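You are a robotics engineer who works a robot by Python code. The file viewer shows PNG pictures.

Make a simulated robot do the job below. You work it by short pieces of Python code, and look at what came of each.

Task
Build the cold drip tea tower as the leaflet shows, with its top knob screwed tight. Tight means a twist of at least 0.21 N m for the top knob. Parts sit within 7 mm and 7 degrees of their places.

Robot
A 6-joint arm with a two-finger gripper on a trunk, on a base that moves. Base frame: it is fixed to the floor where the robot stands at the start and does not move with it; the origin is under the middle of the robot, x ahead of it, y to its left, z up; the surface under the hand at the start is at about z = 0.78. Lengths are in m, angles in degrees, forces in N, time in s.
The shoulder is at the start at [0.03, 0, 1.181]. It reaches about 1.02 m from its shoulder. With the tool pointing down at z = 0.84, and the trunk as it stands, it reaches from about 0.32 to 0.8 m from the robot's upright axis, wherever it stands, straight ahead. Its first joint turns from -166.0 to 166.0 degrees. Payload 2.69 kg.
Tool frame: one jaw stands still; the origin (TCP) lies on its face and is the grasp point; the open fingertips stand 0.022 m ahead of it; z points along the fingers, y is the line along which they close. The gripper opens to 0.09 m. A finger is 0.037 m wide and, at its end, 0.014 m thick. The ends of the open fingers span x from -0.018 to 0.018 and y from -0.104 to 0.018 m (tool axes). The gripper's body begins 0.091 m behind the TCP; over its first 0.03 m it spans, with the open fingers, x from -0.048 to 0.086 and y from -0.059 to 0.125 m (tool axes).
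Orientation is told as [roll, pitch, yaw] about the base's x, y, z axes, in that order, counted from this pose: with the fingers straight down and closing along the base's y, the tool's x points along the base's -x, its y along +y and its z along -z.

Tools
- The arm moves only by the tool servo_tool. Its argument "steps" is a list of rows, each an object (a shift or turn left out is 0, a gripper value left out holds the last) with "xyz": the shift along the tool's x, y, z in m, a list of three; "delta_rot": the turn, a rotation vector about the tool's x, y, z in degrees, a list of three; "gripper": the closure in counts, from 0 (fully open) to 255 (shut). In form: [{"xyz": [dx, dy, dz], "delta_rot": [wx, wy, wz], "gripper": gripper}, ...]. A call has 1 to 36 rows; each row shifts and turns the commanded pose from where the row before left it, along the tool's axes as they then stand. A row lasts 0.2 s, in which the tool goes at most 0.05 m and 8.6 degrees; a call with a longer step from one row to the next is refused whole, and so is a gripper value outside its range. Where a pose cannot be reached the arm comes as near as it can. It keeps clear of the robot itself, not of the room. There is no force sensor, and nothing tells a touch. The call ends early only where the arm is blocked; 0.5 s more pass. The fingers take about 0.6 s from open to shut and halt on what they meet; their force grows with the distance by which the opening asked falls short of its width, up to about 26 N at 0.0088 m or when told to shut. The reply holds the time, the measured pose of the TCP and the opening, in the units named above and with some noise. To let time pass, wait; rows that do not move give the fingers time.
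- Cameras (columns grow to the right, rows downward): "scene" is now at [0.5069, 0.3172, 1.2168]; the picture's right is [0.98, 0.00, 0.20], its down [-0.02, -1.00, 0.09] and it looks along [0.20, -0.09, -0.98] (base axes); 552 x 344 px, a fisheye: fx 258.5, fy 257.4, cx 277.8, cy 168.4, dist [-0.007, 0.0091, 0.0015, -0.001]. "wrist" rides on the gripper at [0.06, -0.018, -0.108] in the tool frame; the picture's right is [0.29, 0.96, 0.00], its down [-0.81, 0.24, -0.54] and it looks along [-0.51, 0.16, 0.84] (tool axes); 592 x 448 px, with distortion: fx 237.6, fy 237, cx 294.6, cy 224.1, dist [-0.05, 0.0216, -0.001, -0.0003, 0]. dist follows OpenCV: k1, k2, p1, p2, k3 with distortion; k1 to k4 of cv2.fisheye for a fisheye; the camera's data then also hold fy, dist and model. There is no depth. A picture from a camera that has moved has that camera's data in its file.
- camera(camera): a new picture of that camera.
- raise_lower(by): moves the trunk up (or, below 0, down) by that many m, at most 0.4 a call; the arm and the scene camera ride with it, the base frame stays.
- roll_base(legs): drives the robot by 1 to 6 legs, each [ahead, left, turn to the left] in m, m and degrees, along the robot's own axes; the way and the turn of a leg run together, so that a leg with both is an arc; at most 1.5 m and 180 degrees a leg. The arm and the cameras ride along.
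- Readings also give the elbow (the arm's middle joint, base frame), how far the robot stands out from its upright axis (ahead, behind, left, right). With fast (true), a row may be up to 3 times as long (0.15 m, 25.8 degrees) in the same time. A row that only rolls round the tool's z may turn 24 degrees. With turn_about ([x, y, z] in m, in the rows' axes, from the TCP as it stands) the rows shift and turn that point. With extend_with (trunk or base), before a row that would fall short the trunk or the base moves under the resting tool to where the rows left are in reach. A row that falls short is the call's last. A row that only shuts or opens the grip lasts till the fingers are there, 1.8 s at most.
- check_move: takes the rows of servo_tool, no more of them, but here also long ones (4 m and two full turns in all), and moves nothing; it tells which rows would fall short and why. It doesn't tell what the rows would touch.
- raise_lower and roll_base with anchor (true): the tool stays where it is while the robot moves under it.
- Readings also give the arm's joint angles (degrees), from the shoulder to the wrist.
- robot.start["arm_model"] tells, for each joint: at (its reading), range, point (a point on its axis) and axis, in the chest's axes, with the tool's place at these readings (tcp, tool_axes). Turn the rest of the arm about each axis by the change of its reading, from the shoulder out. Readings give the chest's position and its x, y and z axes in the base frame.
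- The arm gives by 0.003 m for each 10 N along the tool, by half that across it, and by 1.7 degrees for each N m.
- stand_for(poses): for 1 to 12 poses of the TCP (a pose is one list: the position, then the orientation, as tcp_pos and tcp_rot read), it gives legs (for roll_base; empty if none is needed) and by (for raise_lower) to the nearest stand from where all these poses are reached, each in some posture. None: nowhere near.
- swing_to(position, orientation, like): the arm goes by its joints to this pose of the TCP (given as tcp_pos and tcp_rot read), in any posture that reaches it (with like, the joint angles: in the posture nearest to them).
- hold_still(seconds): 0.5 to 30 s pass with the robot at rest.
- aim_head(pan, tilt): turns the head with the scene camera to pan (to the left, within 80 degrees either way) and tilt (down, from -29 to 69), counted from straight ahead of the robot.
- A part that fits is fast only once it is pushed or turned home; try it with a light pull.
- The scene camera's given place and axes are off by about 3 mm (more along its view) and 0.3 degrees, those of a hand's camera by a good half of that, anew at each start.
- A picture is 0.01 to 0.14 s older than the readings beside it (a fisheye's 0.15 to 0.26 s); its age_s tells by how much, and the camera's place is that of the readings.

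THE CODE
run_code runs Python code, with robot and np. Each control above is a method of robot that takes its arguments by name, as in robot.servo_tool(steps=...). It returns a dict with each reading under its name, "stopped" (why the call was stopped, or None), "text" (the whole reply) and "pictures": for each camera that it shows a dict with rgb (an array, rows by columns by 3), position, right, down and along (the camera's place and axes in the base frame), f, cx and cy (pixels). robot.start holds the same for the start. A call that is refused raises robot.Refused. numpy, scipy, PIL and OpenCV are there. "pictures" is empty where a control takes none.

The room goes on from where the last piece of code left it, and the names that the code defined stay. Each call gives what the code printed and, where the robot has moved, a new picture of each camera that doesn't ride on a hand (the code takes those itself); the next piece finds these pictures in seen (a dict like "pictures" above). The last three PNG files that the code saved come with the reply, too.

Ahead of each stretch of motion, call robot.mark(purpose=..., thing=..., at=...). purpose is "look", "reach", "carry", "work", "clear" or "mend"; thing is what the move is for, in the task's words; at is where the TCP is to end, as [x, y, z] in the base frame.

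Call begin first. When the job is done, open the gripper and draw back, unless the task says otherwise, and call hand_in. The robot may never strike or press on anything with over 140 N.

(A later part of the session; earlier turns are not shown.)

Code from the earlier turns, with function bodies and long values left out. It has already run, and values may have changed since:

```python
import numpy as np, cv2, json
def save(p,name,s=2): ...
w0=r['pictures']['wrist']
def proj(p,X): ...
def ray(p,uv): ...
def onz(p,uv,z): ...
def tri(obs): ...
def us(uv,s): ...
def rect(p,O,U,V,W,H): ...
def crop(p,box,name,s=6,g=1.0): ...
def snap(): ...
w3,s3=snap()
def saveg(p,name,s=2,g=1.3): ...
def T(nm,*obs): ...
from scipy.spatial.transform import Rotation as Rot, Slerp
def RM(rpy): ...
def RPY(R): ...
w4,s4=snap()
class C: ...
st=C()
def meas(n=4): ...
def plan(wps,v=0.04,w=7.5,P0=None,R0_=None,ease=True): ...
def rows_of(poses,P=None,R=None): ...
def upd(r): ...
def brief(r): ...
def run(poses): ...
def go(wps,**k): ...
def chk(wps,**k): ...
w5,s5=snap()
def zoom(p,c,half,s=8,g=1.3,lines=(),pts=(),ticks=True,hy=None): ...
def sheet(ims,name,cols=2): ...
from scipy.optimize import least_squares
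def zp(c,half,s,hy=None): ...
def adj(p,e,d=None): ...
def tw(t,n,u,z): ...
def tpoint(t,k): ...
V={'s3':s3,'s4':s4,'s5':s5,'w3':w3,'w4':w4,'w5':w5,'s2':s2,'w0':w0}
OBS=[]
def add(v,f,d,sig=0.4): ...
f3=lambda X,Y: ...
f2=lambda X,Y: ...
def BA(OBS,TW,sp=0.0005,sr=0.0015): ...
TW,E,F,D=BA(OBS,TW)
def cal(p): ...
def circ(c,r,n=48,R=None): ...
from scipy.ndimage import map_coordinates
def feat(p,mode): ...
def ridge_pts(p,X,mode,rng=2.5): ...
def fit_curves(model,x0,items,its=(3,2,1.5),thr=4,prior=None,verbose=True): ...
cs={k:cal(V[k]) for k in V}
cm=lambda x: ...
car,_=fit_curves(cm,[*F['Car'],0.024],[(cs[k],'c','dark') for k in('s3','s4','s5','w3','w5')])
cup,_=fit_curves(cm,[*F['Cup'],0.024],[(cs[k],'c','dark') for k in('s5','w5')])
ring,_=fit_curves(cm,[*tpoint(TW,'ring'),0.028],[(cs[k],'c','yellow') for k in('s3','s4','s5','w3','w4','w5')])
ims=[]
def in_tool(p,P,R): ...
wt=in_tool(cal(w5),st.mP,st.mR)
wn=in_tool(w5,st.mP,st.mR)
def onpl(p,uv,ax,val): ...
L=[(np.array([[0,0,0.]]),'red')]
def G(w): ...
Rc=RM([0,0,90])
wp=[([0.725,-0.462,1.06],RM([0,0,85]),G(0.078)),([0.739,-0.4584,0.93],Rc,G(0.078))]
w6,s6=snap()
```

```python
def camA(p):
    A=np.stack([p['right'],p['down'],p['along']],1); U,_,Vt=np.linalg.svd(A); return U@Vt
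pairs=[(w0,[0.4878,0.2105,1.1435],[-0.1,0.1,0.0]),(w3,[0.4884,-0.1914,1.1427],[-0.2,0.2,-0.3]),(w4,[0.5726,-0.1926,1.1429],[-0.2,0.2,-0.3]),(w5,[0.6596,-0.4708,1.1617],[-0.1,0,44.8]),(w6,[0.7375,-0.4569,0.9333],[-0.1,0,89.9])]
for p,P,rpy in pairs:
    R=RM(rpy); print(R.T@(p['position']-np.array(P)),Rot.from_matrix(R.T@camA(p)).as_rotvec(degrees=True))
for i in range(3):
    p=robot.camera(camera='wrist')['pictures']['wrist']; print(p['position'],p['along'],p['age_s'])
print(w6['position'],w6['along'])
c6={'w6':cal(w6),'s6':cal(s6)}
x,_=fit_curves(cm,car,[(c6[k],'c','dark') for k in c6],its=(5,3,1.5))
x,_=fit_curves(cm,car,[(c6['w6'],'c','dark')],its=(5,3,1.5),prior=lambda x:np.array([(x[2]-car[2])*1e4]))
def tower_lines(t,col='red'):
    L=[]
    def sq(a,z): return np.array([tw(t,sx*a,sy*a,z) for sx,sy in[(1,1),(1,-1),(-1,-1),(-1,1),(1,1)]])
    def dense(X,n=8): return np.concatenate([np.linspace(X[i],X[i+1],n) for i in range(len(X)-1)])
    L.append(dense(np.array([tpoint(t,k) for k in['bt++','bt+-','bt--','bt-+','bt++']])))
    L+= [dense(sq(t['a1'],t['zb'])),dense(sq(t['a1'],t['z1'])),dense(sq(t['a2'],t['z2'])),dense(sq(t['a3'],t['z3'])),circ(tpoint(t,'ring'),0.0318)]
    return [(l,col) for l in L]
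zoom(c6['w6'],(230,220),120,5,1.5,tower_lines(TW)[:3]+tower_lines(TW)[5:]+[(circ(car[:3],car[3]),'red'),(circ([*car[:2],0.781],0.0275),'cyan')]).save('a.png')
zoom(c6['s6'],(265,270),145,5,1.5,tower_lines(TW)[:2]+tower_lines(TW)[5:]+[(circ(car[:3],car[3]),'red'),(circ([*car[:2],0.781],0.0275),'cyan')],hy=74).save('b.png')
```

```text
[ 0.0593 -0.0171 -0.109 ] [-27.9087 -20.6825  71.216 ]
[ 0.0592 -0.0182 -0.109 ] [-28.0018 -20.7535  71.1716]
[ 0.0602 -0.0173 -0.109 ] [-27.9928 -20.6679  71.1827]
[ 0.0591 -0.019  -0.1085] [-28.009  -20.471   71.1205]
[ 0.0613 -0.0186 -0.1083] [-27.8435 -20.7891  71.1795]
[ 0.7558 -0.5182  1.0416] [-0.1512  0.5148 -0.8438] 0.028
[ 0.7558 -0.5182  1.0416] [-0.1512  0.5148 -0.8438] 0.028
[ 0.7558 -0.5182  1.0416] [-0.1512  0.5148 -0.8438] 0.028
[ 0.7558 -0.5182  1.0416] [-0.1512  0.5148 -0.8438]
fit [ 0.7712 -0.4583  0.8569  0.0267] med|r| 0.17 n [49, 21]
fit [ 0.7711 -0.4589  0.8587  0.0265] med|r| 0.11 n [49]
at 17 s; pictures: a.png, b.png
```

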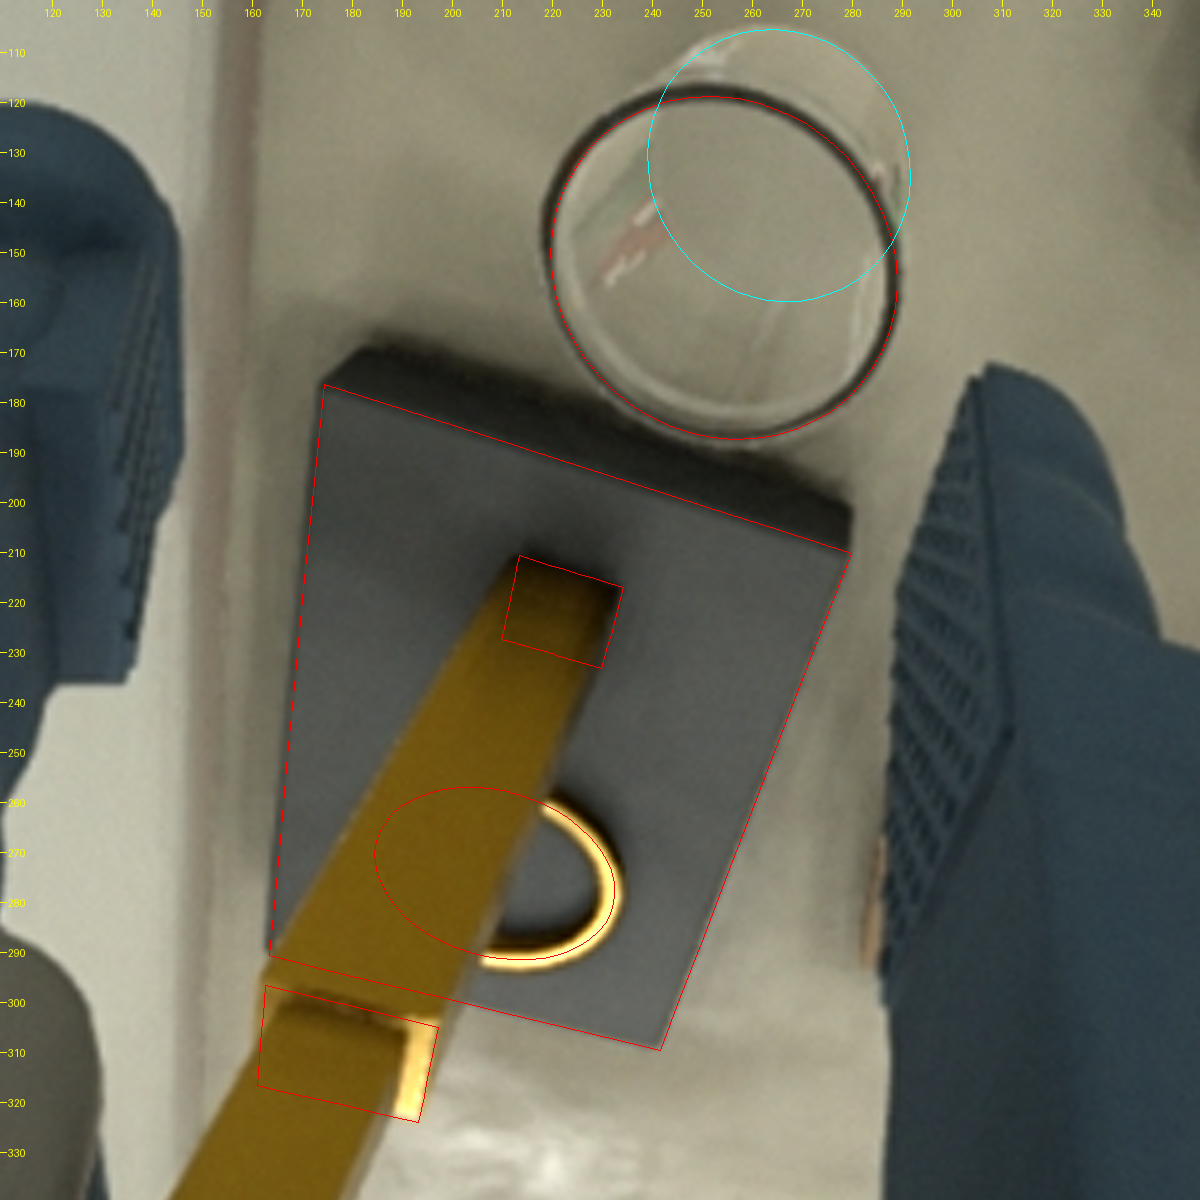

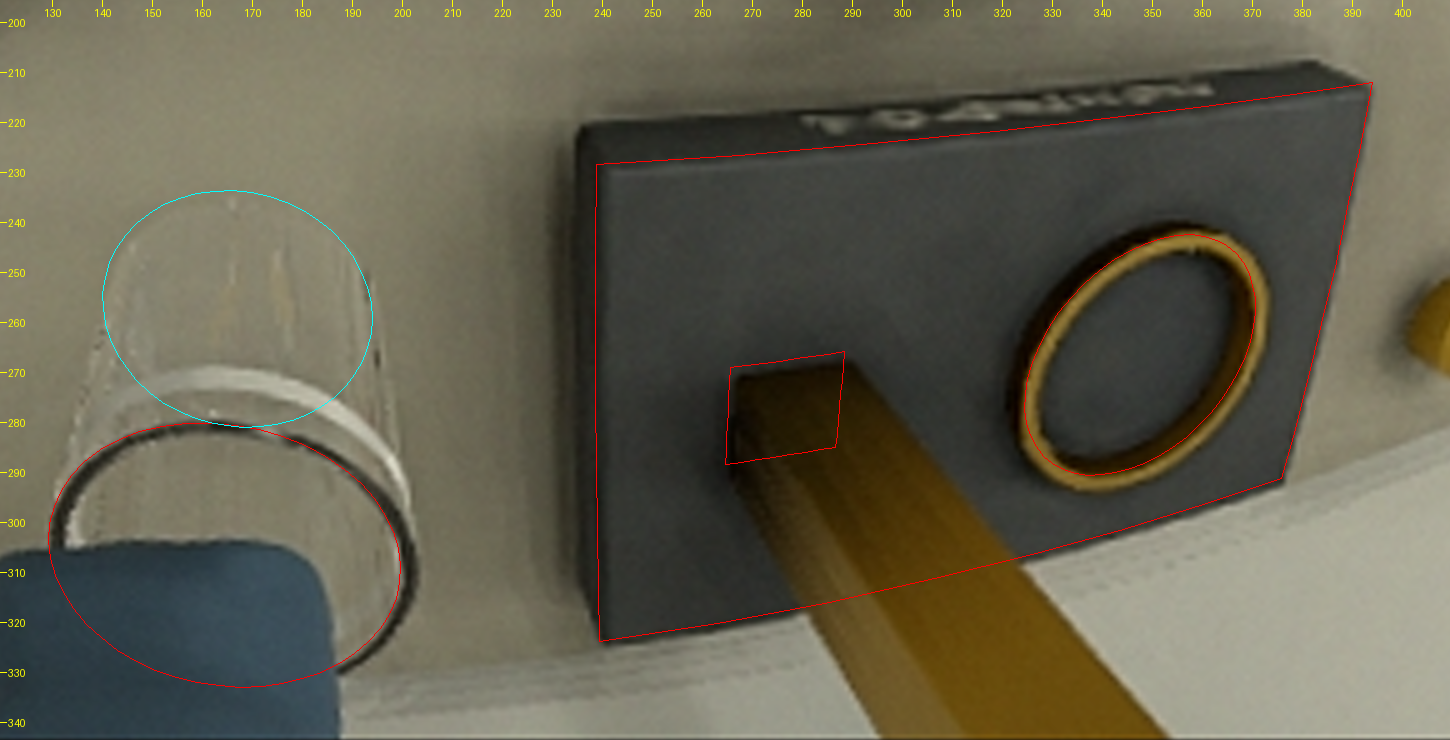

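```python
add('w6',zp((230,220),120,5),{'bt+-':(322,385),'bb+-':(370,342),'bt--':(852,553),'bb--':(854,510),'bt-+':(661,1053),'p1--':(437,1019),'p1-+':(419,1122),'f--':(622,587)},0.6)
add('s6',zp((265,270),145,5,74),{'bb--':(578,125),'bt-+':(1374,84),'bb-+':(1315,59),'bt++':(1284,484),'bt+-':(603,645),'f--':(733,373),'f-+':(848,358)},0.6)
add('s6',f3,{'Lf':(984,175),'Knob':(1238,787)},0.8)
def centre_obs(v,name,c,mode,sig=0.2,mask=None):
    global OBS
    p=cal(V[v]); it=(p,'c',mode) if mask is None else (p,'c',mode,mask)
    x,d=fit_curves(cm,c,[it],its=(4,2.5,1.5),prior=lambda x:np.array([(x[2]-c[2])*1e4,(x[3]-c[3])*3e3]),verbose=False)
    OBS=[o for o in OBS if not(o[0]==v and o[1]==name)]
    OBS.append((v,name,proj(p,x[:3])[0],sig)); return x
for v in('s3','s4','s5','w3','w5','w6','s6'): print(v,centre_obs(v,'Car',car,'dark'))
for v in('s2','s3','s4','s5','w3','w4','w5','w6','s6'): print(v,centre_obs(v,'ring',ring,'yellow'))
for v in('s5','w5','s6'): print(v,centre_obs(v,'Cup',cup,'dark',0.2 if v!='s6' else 0.6))
TW,E,F,D=BA(OBS,TW,sp=0.0002,sr=0.0006)
MOUNTp=np.array([0.0598,-0.018,-0.1085]); MOUNTR=Rot.from_rotvec([-27.95,-20.67,71.17],degrees=True).as_matrix()
def tool_of(w):
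    R=camA(w)@MOUNTR.T; return w['position']-R@MOUNTp,R
P,R=tool_of(w6); print(P,RPY(R),st.P)
```

```text
s3 [ 0.77   -0.4582  0.8587  0.0265]
s4 [ 0.7702 -0.4581  0.8587  0.0265]
s5 [ 0.7703 -0.4579  0.8587  0.0266]
w3 [ 0.7708 -0.4591  0.8587  0.0265]
w5 [ 0.7702 -0.4587  0.8587  0.0266]
w6 [ 0.771  -0.4589  0.8587  0.0265]
s6 [ 0.7708 -0.4571  0.8587  0.0265]
s2 [ 0.8011 -0.2693  0.8117  0.0313]
s3 [ 0.8006 -0.2675  0.8117  0.0317]
s4 [ 0.801  -0.2677  0.8117  0.0319]
s5 [ 0.8017 -0.2674  0.8117  0.0319]
w3 [ 0.8014 -0.2687  0.8117  0.0315]
w4 [ 0.8007 -0.2676  0.8117  0.0317]
w5 [ 0.8011 -0.2676  0.8117  0.0318]
w6 [ 0.8021 -0.2674  0.8117  0.0318]
s6 [ 0.8029 -0.2664  0.8117  0.0321]
s5 [ 0.7591 -0.597   0.853   0.0237]
w5 [ 0.7587 -0.597   0.853   0.0238]
s6 [ 0.7596 -0.5958  0.853   0.0237]
rms 0.7218212651595421
{'x': (0.7958, 0.3), 'y': (-0.3513, 0.3), 'yaw': (-0.0647, 1.9), 'zt': (0.7821, 1.1), 'zb': (0.8045, 1.1), 'u0': (-0.0391, 0.3), 'u1': (0.1487, 0.3), 'hw': (0.0588, 0.2), 'd': (0.0845, 0.2), 'zr': (0.8121, 1.1), 'a1': (0.0122, 0.1), 'a2': (0.0088, 0.1), 'a3': (0.0054, 0.1), 'z1': (0.9288, 1.1), 'z2': (1.0405, 1.0), 'z3': (1.0558, 1.1), 'z4': (1.0679, 1.1)}
s [ 1.398   2.351  -4.8097 -4.995   1.3813  1.1244] [0.654  0.5114 1.0185 1.0099 1.0674 1.4371]
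w [ 0.3639  0.409   1.7093  1.0834  0.8826 -0.0483] [0.5517 0.7262 1.0165 1.1508 1.1325 1.3812]
Car [ 0.7707 -0.4576  0.8579] [0.4116 0.3857 1.0806]
Cup [ 0.7588 -0.5962  0.853 ] [0.718  0.6128 1.4763]
Knob [ 0.845  -0.1257  0.7947] [0.9115 0.6575 1.4867]
Lf [ 0.5708 -0.286   0.7812] [0.6058 0.6414 1.5487]
S1 [ 0.4281 -0.1275  0.8167] [0.9217 0.7902 3.0226]
S2 [ 0.5226 -0.1334  0.8191] [0.6823 0.7164 3.123 ]
s2 [ 0.   0.   0.  -0.  -0.1  0.1]
s3 [ 0.  -0.  -0.   0.  -0.  -0.2]
s4 [ 0.1  0.  -0.   0.1 -0.   0.2]
s5 [ 0.1 -0.1  0.  -0.3 -0.4 -0.2]
s6 [-0.1 -0.1  0.  -0.3  0.3  0.1]
w3 [-0.1  0.2 -0.   0.6  0.4  0.5]
w4 [-0.1 -0.1 -0.1 -0.1  0.1 -0.5]
w5 [ 0.   0.   0.  -0.1 -0.4 -0. ]
w6 [ 0.   0.1  0.1  0.2 -0.1  0.1]
[ 0.7384 -0.4583  0.9331] [-0.2369 -0.0266 89.8517] [ 0.739  -0.4584  0.93  ]
at 17 s; pictures: none, as the robot has not moved
```

```python
def sync():
    w=robot.camera(camera='wrist')['pictures']['wrist']; st.P,st.R=tool_of(w); return w
def where():
    w=robot.camera(camera='wrist')['pictures']['wrist']; P,R=tool_of(w)
    print('true',P,np.round(RPY(R),2),'true-cmd mm',np.round((P-st.P)*1000,1),'deg',np.round(Rot.from_matrix(R@st.R.T).as_rotvec(degrees=True),2)); return P,R
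N=[6]
def look(show=True,g=1.3):
    N[0]+=1; w,s=snap(); V['w%d'%N[0]]=w; V['s%d'%N[0]]=s
    P,R=tool_of(w)
    print('view',N[0],'true',P,np.round(RPY(R),2),'true-cmd mm',np.round((P-st.P)*1000,1),'deg',np.round(Rot.from_matrix(R@st.R.T).as_rotvec(degrees=True),2))
    if show: saveg(w,'a.png',2,g); saveg(s,'b.png',3,g)
    return cal(w),cal(s),P,R
sync()
robot.mark(purpose='reach',thing='carafe',at=[0.7423,-0.4576,0.85])
r=go([([0.7395,-0.4576,0.865],Rc,G(0.074),0.025),([0.7423,-0.4576,0.85],Rc,G(0.070),0.01),(None,None,G(0.050))])
w,s,P,R=look()
```

```text
t 19.5 tcp [0.7418, -0.4585, 0.848] [0.3, -0.2, 90.3] w 0.0569 J [5.0, 58.5, 0.0, 83.3, 0.4, 38.2, -95.9] out [0.735, 0.27, 0.27, 0.27] stopped None
   meas-cmd mm [-0.5 -0.9 -2. ] deg [0.2 0.3 0.3]
view 7 true [ 0.7431 -0.4582  0.8486] [ 0.22 -0.19 90.2 ] true-cmd mm [ 0.8 -0.6 -1.4] deg [0.19 0.22 0.2 ]
at 20 s; pictures: scene, a.png, b.png
```

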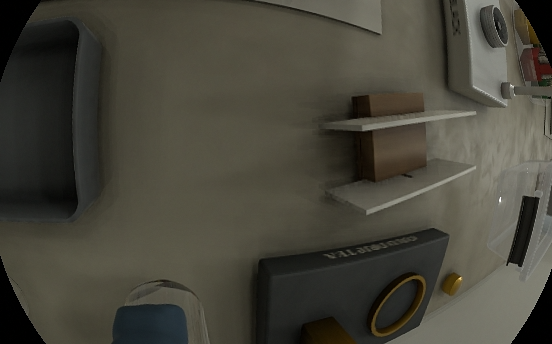

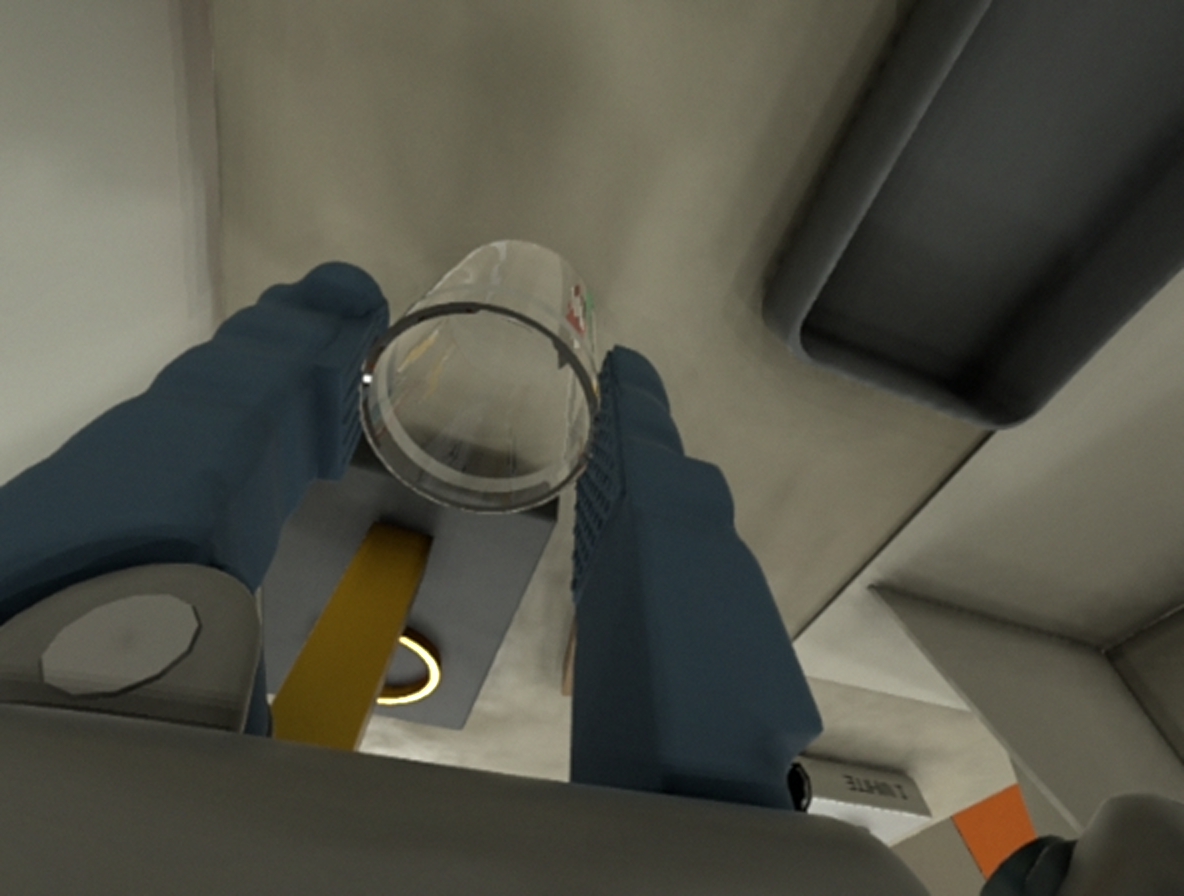

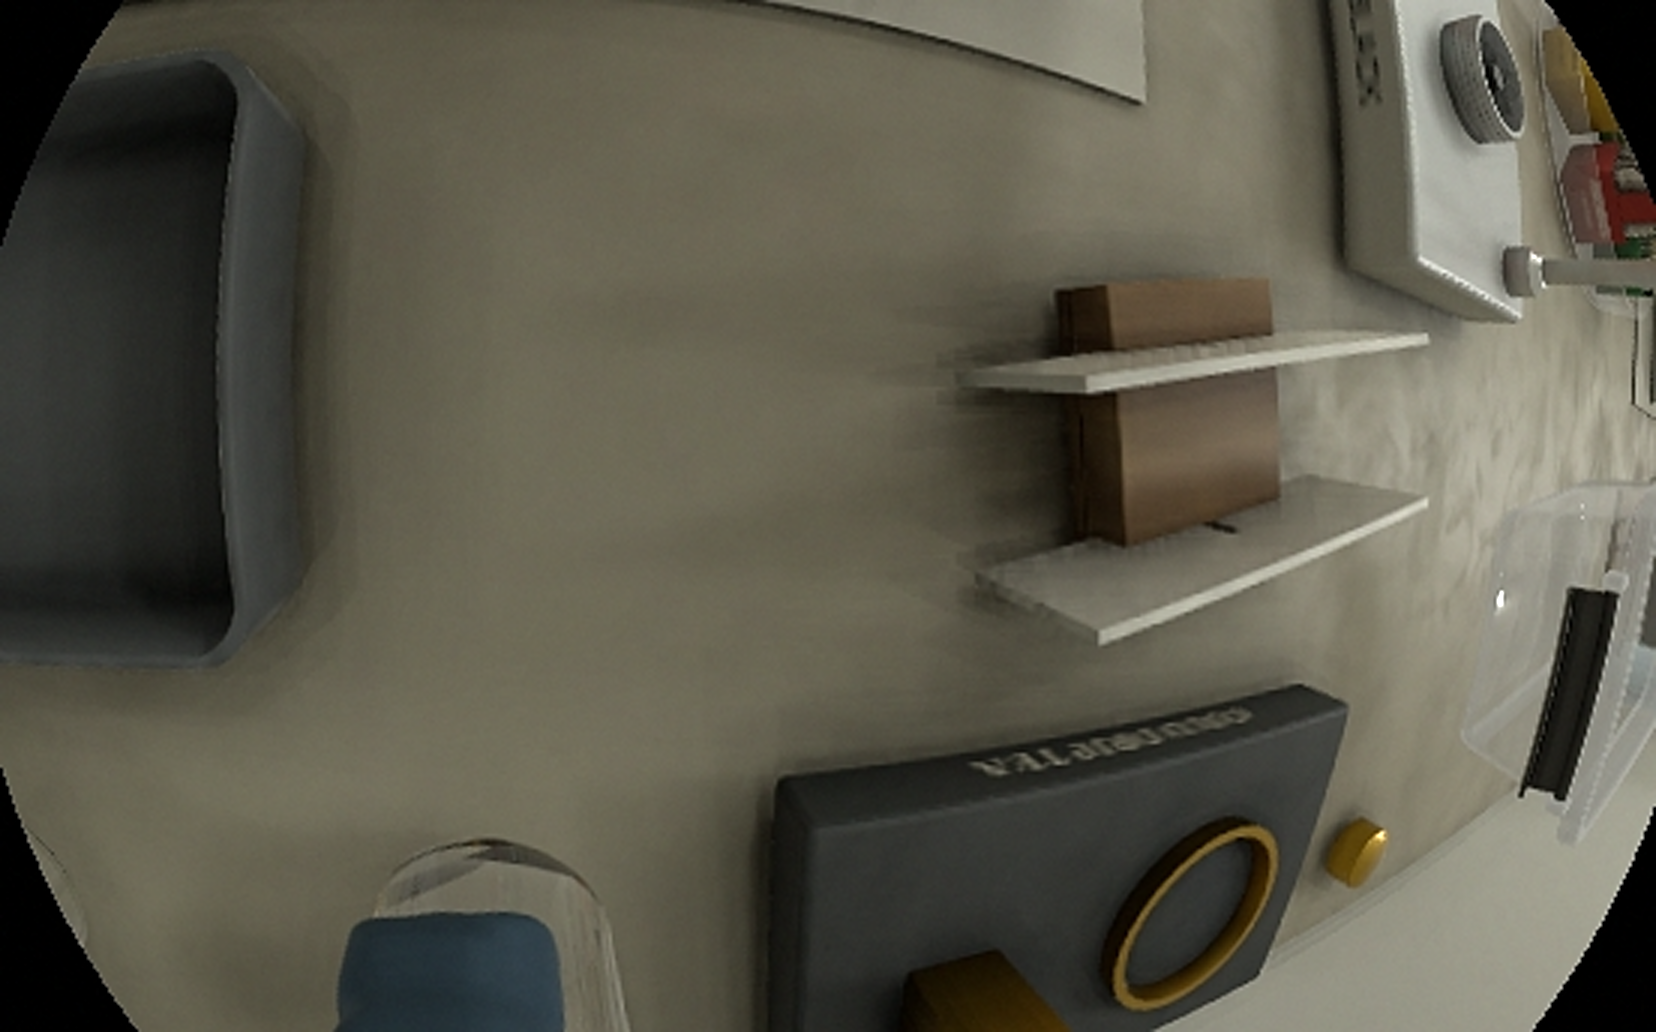

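```python
sheet([zoom(V['w5'],(110,185),90,4,2.0),zoom(V['w6'],(110,185),90,4,2.4),zoom(V['w7'],(130,185),90,4,2.4)],'a.png',2)
```

```text
at 20 s; pictures: a.png
```

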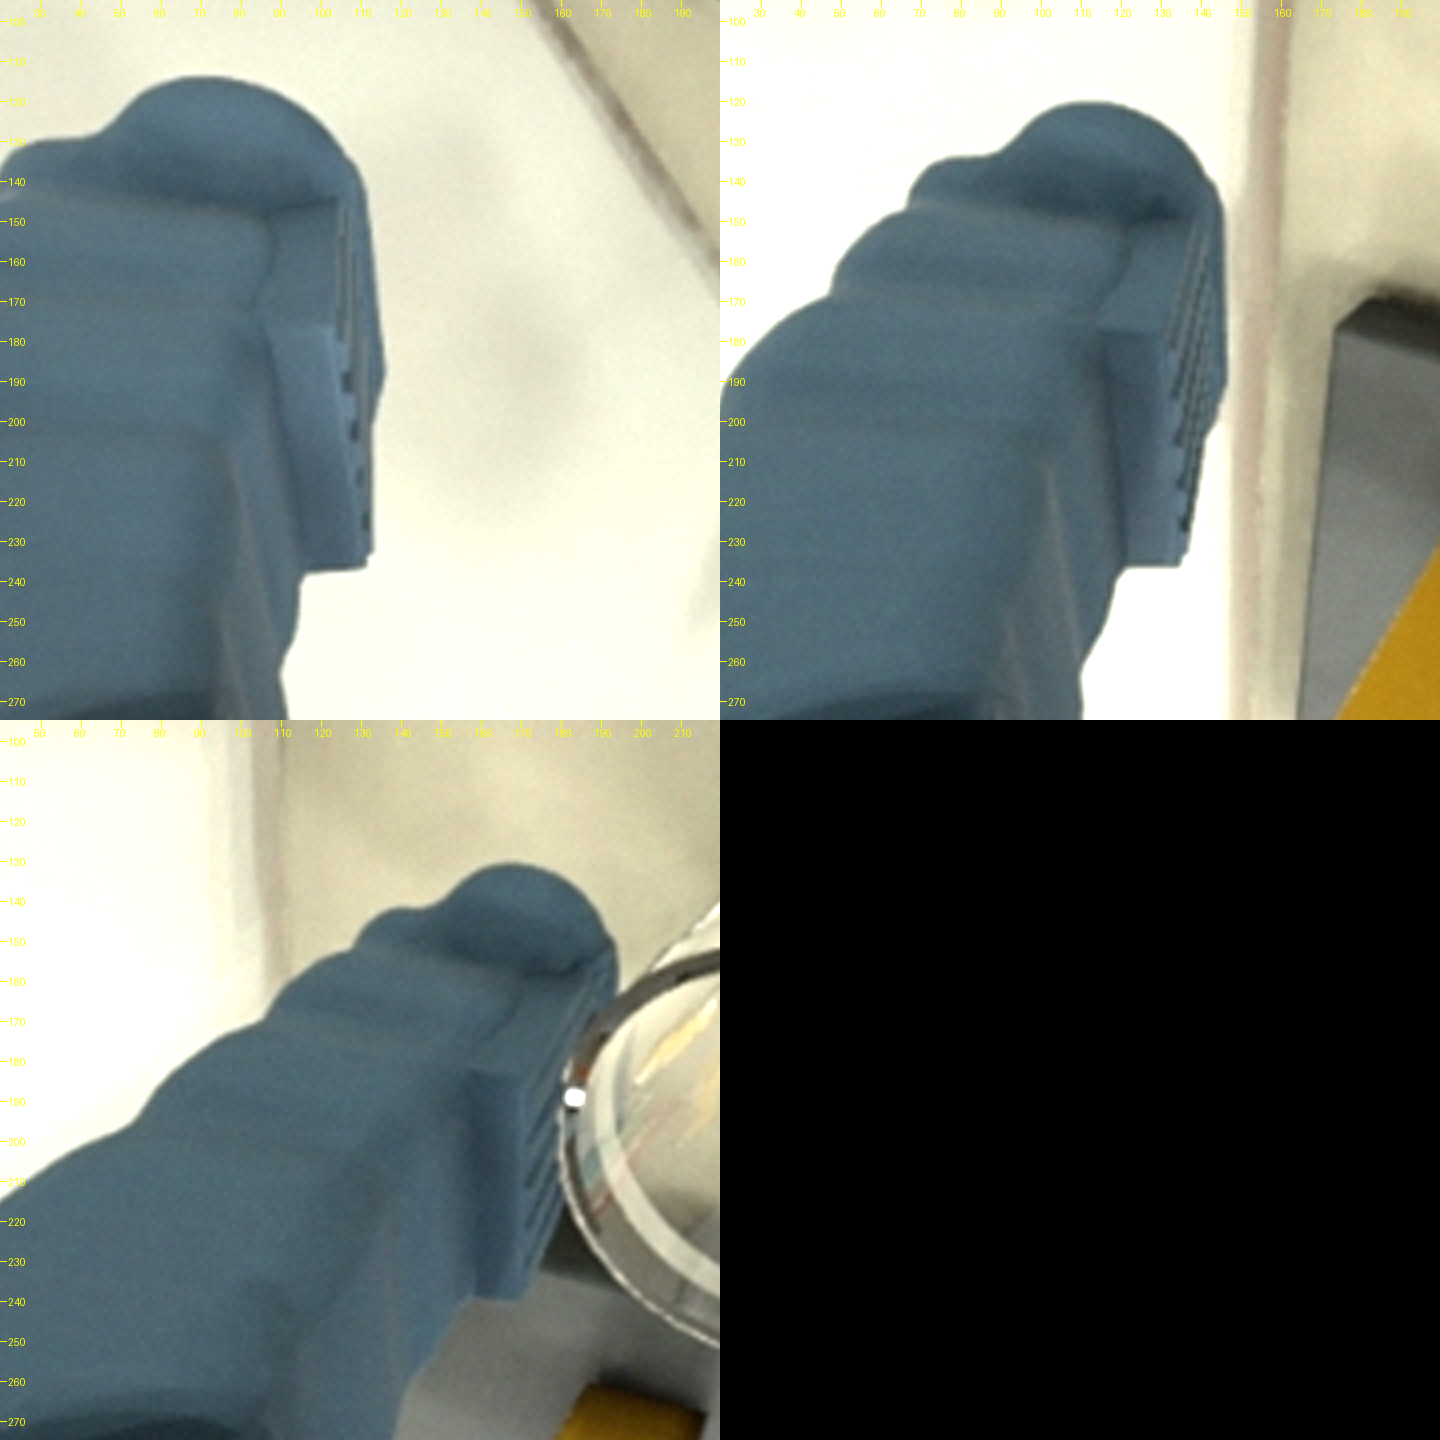

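```python
P,R=tool_of(V['w7']); WT=in_tool(cal(V['w7']),P,R)
ob={'A':[(103,176),(130,178),(169,184)],'B':[(86,175),(114,176),(157,182)],'C':[(111.5,236),(134.5,236),(168,239.5)],'D':[(95.5,237.5),(121,236.5),(157.5,238.5)],'E':[(104,144),(138,147.5),(184,157)]}
def rotj(y,z,h,th):
    c,s=np.cos(th),np.sin(th); return h[0]+c*(y-h[0])+s*(z-h[1]),h[1]-s*(y-h[0])+c*(z-h[1])
def resj(x):
    h=x[:2];ths=[0,x[2],x[3]];hw=x[4];r=[]
    pts={'A':(hw,*x[5:7]),'C':(-hw,*x[5:7]),'B':(hw,*x[7:9]),'D':(-hw,*x[7:9]),'E':(hw,*x[9:11])}
    for k in ob:
        for th,uv in zip(ths,ob[k]):
            X=pts[k]; y,z=rotj(X[1],X[2],h,th); r.append(proj(WT,[X[0],y,z])[0]-uv)
    return np.ravel(r)
S=least_squares(resj,[-0.035,-0.09,0.1,0.3,0.016,-0.07,-0.035,-0.073,-0.04,-0.082,-0.015],x_scale=0.001)
x=S.x;print(x,np.degrees(x[2:4]),np.round(S.fun,1))
for th in[0,x[2],x[3],0.45,0.6,0.75]:
    A=rotj(*x[5:7],x[:2],th);Ee=rotj(*x[9:11],x[:2],th)
    print(round(np.degrees(th),1),np.round(A,4),np.round(Ee,4),'slant',np.degrees(np.arctan2(A[0]-Ee[0],Ee[1]-A[1])))
```

```text
[-0.0453 -0.0842  0.1349  0.3564  0.0131 -0.071  -0.0324 -0.0748 -0.0347
 -0.0865 -0.0073] [ 7.7285 20.4185] [-0.5 -0.4 -0.1 -0.   0.5  0.3 -0.8 -0.1  0.4  0.6 -0.8 -0.1 -0.2  0.3
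 -0.1  0.2  0.5  0.   1.4 -0.2  0.3 -0.2 -0.5 -0.4  0.3 -0.2 -0.6  0.5
  0.4 -0.4]
0.0 [-0.071  -0.0324] [-0.0865 -0.0073] slant 31.66742090106926
7.7 [-0.0638 -0.0294] [-0.0757 -0.0025] slant 23.93895915411738
20.4 [-0.0513 -0.0267] [-0.057   0.0023] slant 11.248893580535043
25.8 [-0.0459 -0.0264] [-0.0489  0.003 ] slant 5.8843201201821875
34.4 [-0.0372 -0.027 ] [-0.0358  0.0025] slant -2.7100468067801144
43.0 [-0.0288 -0.0288] [-0.023   0.0002] slant -11.304413733742482
at 20 s; pictures: none, as the robot has not moved
```

```python
HINGE=np.array([-0.0453,-0.0842])
def jaw_angle(w): return np.interp(w,[0,0.022,0.04,0.057,0.078,0.09],np.radians([54,41.5,30.5,20.4,7.7,0]))
def boxpts(xr,yr,zr,d=0.012):
    g=[np.linspace(a,b,max(2,int(np.ceil((b-a)/d))+1)) for a,b in(xr,yr,zr)]
    X=np.stack(np.meshgrid(*g,indexing='ij'),-1).reshape(-1,3)
    m=np.zeros(len(X),bool)
    for i,(a,b) in enumerate((xr,yr,zr)): m|=np.isclose(X[:,i],a)|np.isclose(X[:,i],b)
    return X[m]
def cylpts(c,r,z0,z1,n=16,d=0.015):
    return np.concatenate([circ([c[0],c[1],z],r,n) for z in np.linspace(z0,z1,max(2,int(abs(z1-z0)/d)+1))])
MJ=np.array([(-0.071,-0.0324),(-0.079,-0.02),(-0.0865,-0.0073),(-0.097,0.009),(-0.104,0.004),(-0.103,-0.012),(-0.098,-0.03),(-0.09,-0.05),(-0.078,-0.07),(-0.062,-0.09),(-0.058,-0.055)])
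def hand(w):
    th=jaw_angle(w); y,z=rotj(MJ[:,0],MJ[:,1],HINGE,th)
    H={'fixed':np.r_[boxpts((-.0185,.0185),(0,.018),(-.02,.022),.008),boxpts((-.02,.02),(0,.032),(-.09,-.02))],
       'moving':np.concatenate([np.stack([0*y+x,y,z],1) for x in(-.0185,-.009,0,.009,.0185)]),
       'body':np.r_[boxpts((-.05,.05),(-.06,.05),(-.17,-.091)),boxpts((-.03,.03),(-.06,-.02),(-.091,-.07))],
       'wcam':boxpts((.04,.09),(-.05,.015),(-.14,-.091)),
       'head':np.r_[boxpts((-.072,.015),(.07,.128),(-.11,-.058)),boxpts((-.06,.04),(.05,.11),(-.19,-.10))],
       'wrist':cylpts((0,0),0.06,-0.30,-0.17)}
    return H
OB={}
def sd_box(c,h,R=np.eye(3)):
    c=np.array(c);h=np.array(h)
    def f(X):
        q=np.abs((X-c)@R)-h; return np.linalg.norm(np.maximum(q,0),axis=1)+np.minimum(q.max(1),0)
    return f
def sd_cyl(c,r,z0,z1):
    def f(X):
        q=np.stack([np.hypot(X[:,0]-c[0],X[:,1]-c[1])-r,np.abs(X[:,2]-(z0+z1)/2)-(z1-z0)/2],1); return np.linalg.norm(np.maximum(q,0),axis=1)+np.minimum(q.max(1),0)
    return f
def sd_quad(O,A,B):
    O,A,B=map(np.array,(O,A,B)); u=(A-O);v=(B-O);lu=np.linalg.norm(u);u=u/lu;v=v-u*(v@u);lv=np.linalg.norm(v);v=v/lv
    return sd_box(O+u*lu/2+v*lv/2,[lu/2,lv/2,0.002],np.stack([u,v,np.cross(u,v)],1))
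Rz=lambda a:Rot.from_euler('z',a,degrees=True).as_matrix()
TY=np.degrees(TW['yaw']); RT=Rz(TY)
OB['table']=lambda X:X[:,2]-0.781
OB['post1']=sd_box(tw(TW,0,0,0.866),[.012,.012,.063],RT); OB['post2']=sd_box(tw(TW,0,0,0.985),[.009,.009,.056],RT); OB['post3']=sd_cyl(tw(TW,0,0,0),0.007,1.04,1.072)
OB['base']=sd_box(tw(TW,0,0.055,0.793),[.059,.094,.0115],RT)
c5=cal(s5);c4=cal(s4);c3=cal(s3);cw5=cal(w5);c6s=cal(s6)
print('back edge',[onz(c5,us(uv,3),0.781) for uv in[(1100,385),(835,672),(600,890)]],[onz(c4,us(uv,3),0.781) for uv in[(1025,100),(1010,450),(945,950)]])
print('wall line',[onz(c5,us(uv,3),0.781) for uv in[(1120,395),(850,690),(615,905)]])
T('leaf3 top',(c3,(668,995),3),(cal(w3),(370,345),2),(cal(w4),(386,141),2))
T('spout end',(c3,(915,398),3),(c4,(705,400),3),(cal(w4),(682,420),2))
T('spout end2',(c5,(1030,47),3),(c6s,(1585,440),3))
print('leaf3 floor far corner',onz(c5,us((187,690),3),0.781),'tray',[onz(c5,us(uv,3),0.81) for uv in[(412,490),(527,595),(375,780),(258,690)]])
T('div',(c6s,(880,390),3),(cal(V['s7']),(1088,388),3),(c5,(648,368),3));T('div',(c6s,(1220,472),3),(cal(V['s7']),(1427,500),3),(c5,(838,245),3))
```

```text
back edge [array([ 0.8911, -0.1182,  0.781 ]), array([ 0.8778, -0.4064,  0.781 ]), array([ 0.8589, -0.6396,  0.781 ])] [array([0.907 , 0.0954, 0.781 ]), array([ 0.8917, -0.1528,  0.781 ]), array([ 0.8637, -0.5792,  0.781 ])]
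wall line [array([ 0.9108, -0.1087,  0.781 ]), array([ 0.8964, -0.4095,  0.781 ]), array([ 0.8764, -0.6447,  0.781 ])]
leaf3 top [ 0.5305 -0.283   1.0432] [[np.float64(0.6), np.float64(0.2)], [np.float64(0.8), np.float64(-0.2)], [np.float64(-0.6), np.float64(-0.5)]]
spout end [ 0.6481 -0.1058  0.9654] [[np.float64(1.5), np.float64(-1.3)], [np.float64(-3.6), np.float64(-0.9)], [np.float64(-2.2), np.float64(0.8)]]
spout end2 [ 0.6507 -0.1088  0.9311] [[np.float64(0.1), np.float64(0.1)], [np.float64(-0.0), np.float64(-0.2)]]
leaf3 floor far corner [ 0.5479 -0.7026  0.781 ] tray [array([ 0.5935, -0.4842,  0.81  ]), array([ 0.6818, -0.4867,  0.81  ]), array([ 0.6805, -0.6458,  0.81  ]), array([ 0.5899, -0.6466,  0.81  ])]
div [ 0.6465 -0.3472  0.8302] [[np.float64(0.2), np.float64(-0.3)], [np.float64(-0.2), np.float64(-0.7)], [np.float64(0.3), np.float64(0.3)]]
div [ 0.6721 -0.2237  0.8339] [[np.float64(-1.6), np.float64(-0.7)], [np.float64(1.3), np.float64(1.1)], [np.float64(0.3), np.float64(-0.3)]]
at 20 s; pictures: none, as the robot has not moved
```

```python
OB['wall']=lambda X:(0.886+0.06*(X[:,1]+0.406)-X[:,0])*0.998
OB['leaf3']=sd_quad([0.531,-0.281,1.045],[0.507,-0.72,1.045],[0.385,-0.273,0.781])
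OB['leaf3back']=sd_box([0.50,-0.5,0.86],[0.05,0.12,0.08])
OB['spout']=sd_box([0.62,-0.106,0.89],[0.045,0.012,0.11])
OB['filterbase']=sd_box([0.50,-0.135,0.805],[0.125,0.06,0.03],RT)
OB['dividers']=sd_box([0.672,-0.287,0.807],[0.045,0.07,0.028])
OB['tray']=sd_box([0.636,-0.565,0.797],[0.05,0.085,0.018])
OB['box']=sd_box([0.80,0.06,0.825],[0.075,0.14,0.05],RT)
OB['cup']=sd_cyl([0.7588,-0.5962],0.03,0.78,0.854)
OB['leafTea']=sd_quad([0.592,0.33,1.045],[0.615,0.78,1.045],[0.437,0.34,0.781])
OB['leafTower']=sd_quad([0.865,0.472,1.045],[0.888,0.916,1.045],[0.712,0.482,0.781])
def clear(poses,w=None,held=None,skip=(),show=0.03,sub=3):
    best={}; P0,R0_=st.P,st.R
    for i,(p,Rn,g) in enumerate(poses):
        H=hand(w if w is not None else 0.09*(1-g/255))
        if held is not None: H['held']=held
        rv=Rot.from_matrix(R0_.T@Rn).as_rotvec()
        for s in np.linspace(0,1,sub+1)[1:]:
            Pp=P0+(p-P0)*s; Rr=R0_@Rot.from_rotvec(rv*s).as_matrix()
            for hn,X in H.items():
                Xw=X@Rr.T+Pp
                for on,f in OB.items():
                    if on in skip or (hn,on) in skip: continue
                    d=f(Xw).min()
                    if d<best.get((hn,on),(9,))[0]: best[(hn,on)]=(d,i)
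        P0,R0_=p,Rn
    print(len(poses),'rows; clear mm:',[(k[0]+'/'+k[1],round(v[0]*1000),v[1]) for k,v in sorted(best.items(),key=lambda kv:kv[1][0]) if v[0]<show])
held=cylpts((0,-0.0277),0.0278,-0.009,0.067)
RG=tpoint(TW,'ring'); print(RG)
Rp=RM([0,0,TY])
Pp=np.r_[RG[:2],0]+Rp@np.array([0,0.0277,0]); Pp[2]=0.90
wp=[([0.7423,-0.4576,0.875],Rc,None,0.015),([0.715,-0.44,0.97],RM([0,0,83])),([0.68,-0.36,1.02],RM([0,0,55])),([0.705,-0.255,1.01],RM([0,0,20])),([Pp[0]-0.012,Pp[1]+0.003,0.96],Rp),(Pp,Rp,None,0.025)]
ps=plan(wp); clear(ps,0.057,held); chk(wp)
```

```text
[ 0.8013 -0.2669  0.8121]
21 rows; clear mm: [('held/table', 6, 0), ('head/wall', 20, 20), ('moving/post1', 24, 20), ('moving/post2', 25, 16), ('held/base', 28, 20)]
every row is in reach
at 20 s; pictures: scene
```

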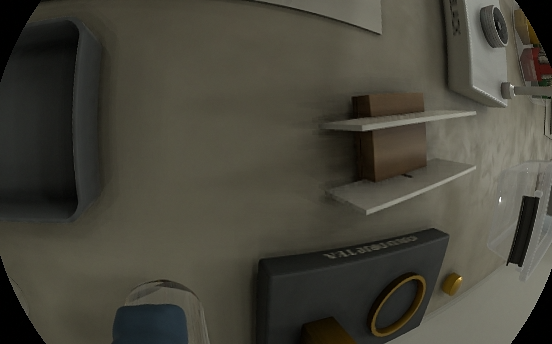

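```python
Rp=RM([0,0,5])
Pp=np.r_[RG[:2],0]+Rp@np.array([0,0.0277,0]); Pp[2]=0.893
wp=[([0.7423,-0.4576,0.875],Rc,None,0.015),([0.715,-0.44,0.97],RM([0,0,83])),([0.68,-0.36,1.02],RM([0,0,55])),([0.705,-0.255,1.01],RM([0,0,22])),([Pp[0]-0.012,Pp[1]+0.003,0.955],Rp),(Pp,Rp,None,0.022)]
ps=plan(wp); clear(ps,0.057,held)
robot.mark(purpose='carry',thing='carafe',at=[float(Pp[0]),float(Pp[1]),0.871])
r=run(ps); del OB['post3']; OB['post3']=sd_cyl(tw(TW,0,0,0),0.007,1.04,1.072)
w,s,P,R=look()
```

```text
20 rows; clear mm: [('held/table', 6, 0), ('held/base', 21, 19), ('moving/post1', 22, 19), ('moving/post2', 26, 19)]
t 24.7 tcp [0.7985, -0.2396, 0.8921] [-0.1, 0.0, 5.3] w 0.0497 J [-13.4, 62.9, 0.0, 64.9, 0.0, 51.9, 7.8] out [0.777, 0.27, 0.29, 0.27] stopped None
   meas-cmd mm [-0.4 -0.3 -0.9] deg [-0.1  -0.01  0.3 ]
view 8 true [ 0.798  -0.24    0.8902] [-0.16  0.01  5.24] true-cmd mm [-0.8 -0.7 -2.8] deg [-0.16 -0.    0.24]
at 25 s; pictures: scene, a.png, b.png
```

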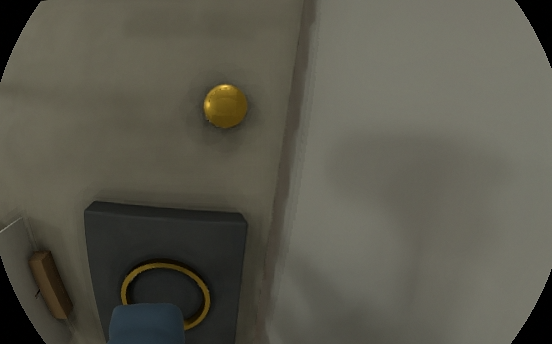

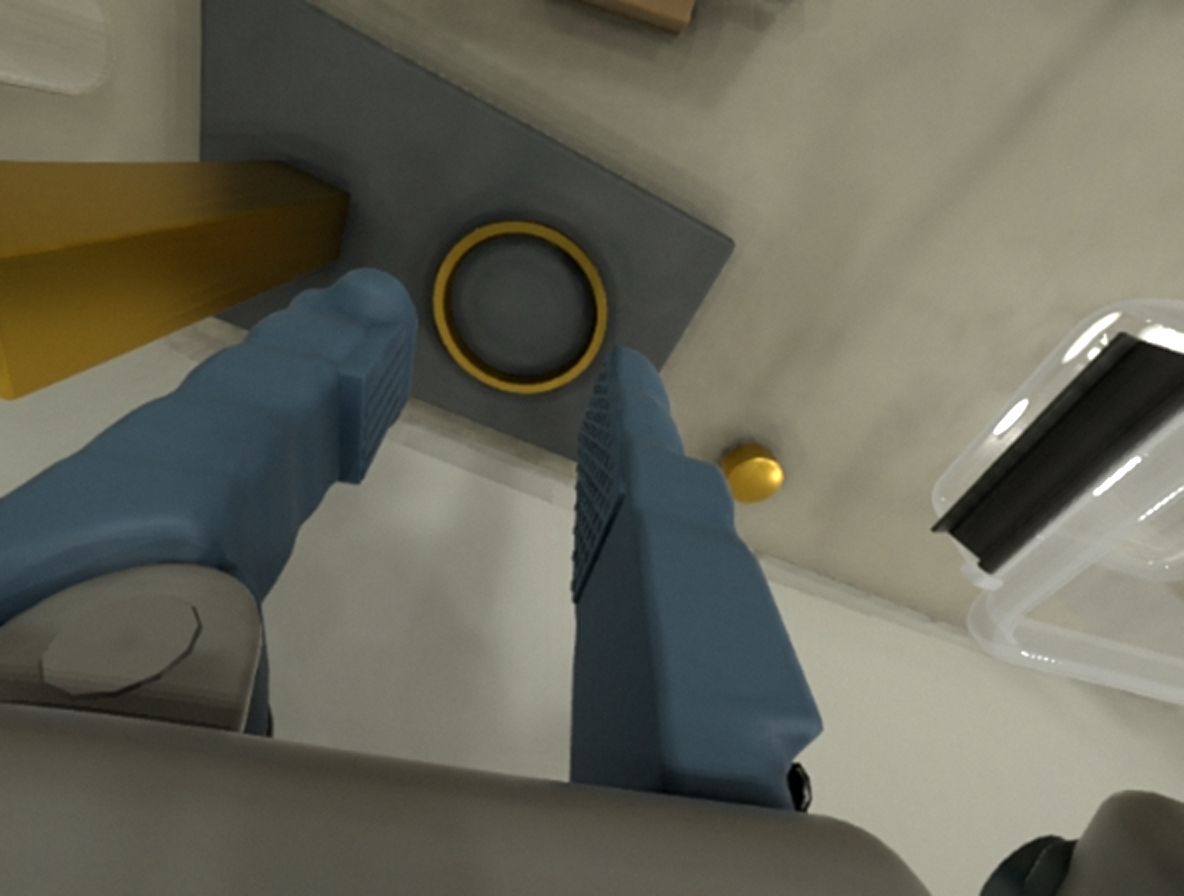

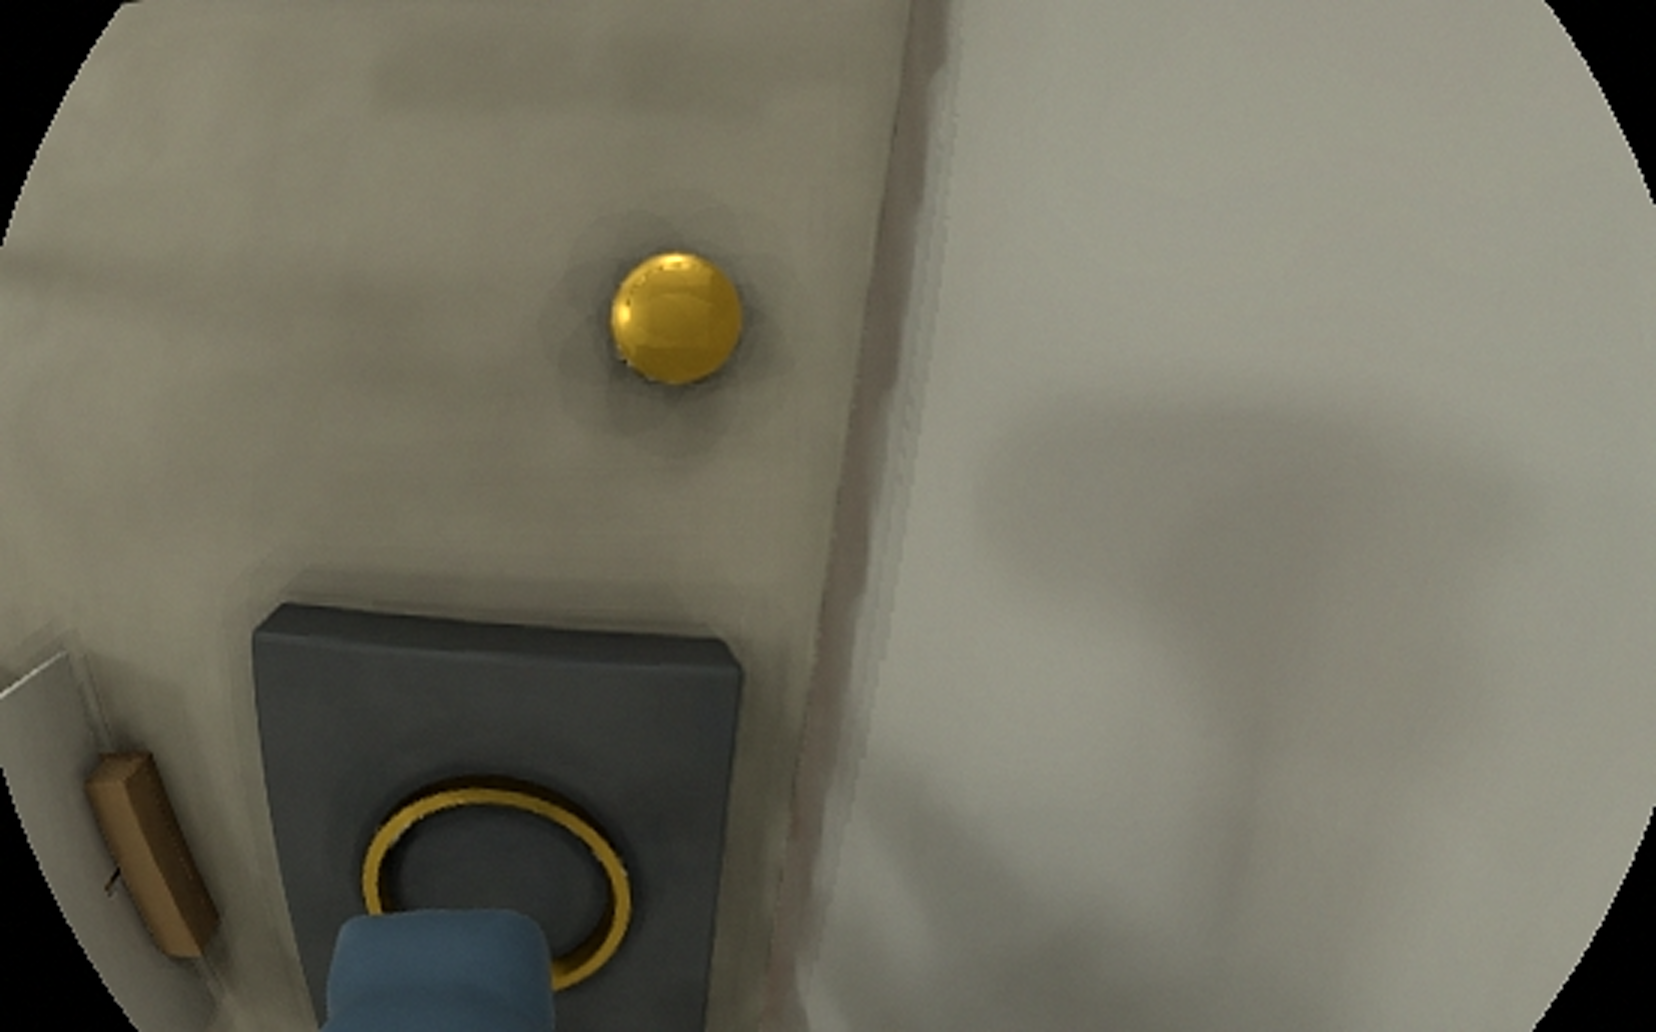

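```python
C0=np.array([0.7707,-0.4576])
zoom(w,(55,45),55,8,'auto',[(circ([*C0,0.782],0.0275),'cyan'),(circ([*C0,0.858],0.0265),'red')],hy=45).save('a.png')
w7=cal(V['w7'])
x,d=fit_curves(cm,[*C0,0.858,0.0265],[(w7,'c','dark')],its=(4,2.5,1.5),prior=lambda x:np.array([(x[3]-0.0265)*1e4]))
zoom(w7,(240,190),85,7,1.8,[(circ([*C0,0.782],0.0275),'cyan'),(circ([*C0,0.858],0.0265),'red')]).save('b.png')
zoom(cal(V['s7']),(165,300),60,8,2.2,[(circ([*C0,0.782],0.0275),'cyan'),(circ([*C0,0.858],0.0265),'red')],hy=44).save('c.png')
```

```text
fit [ 0.7694 -0.4568  0.8577  0.0265] med|r| 0.13 n [43]
at 25 s; pictures: a.png, b.png, c.png
```

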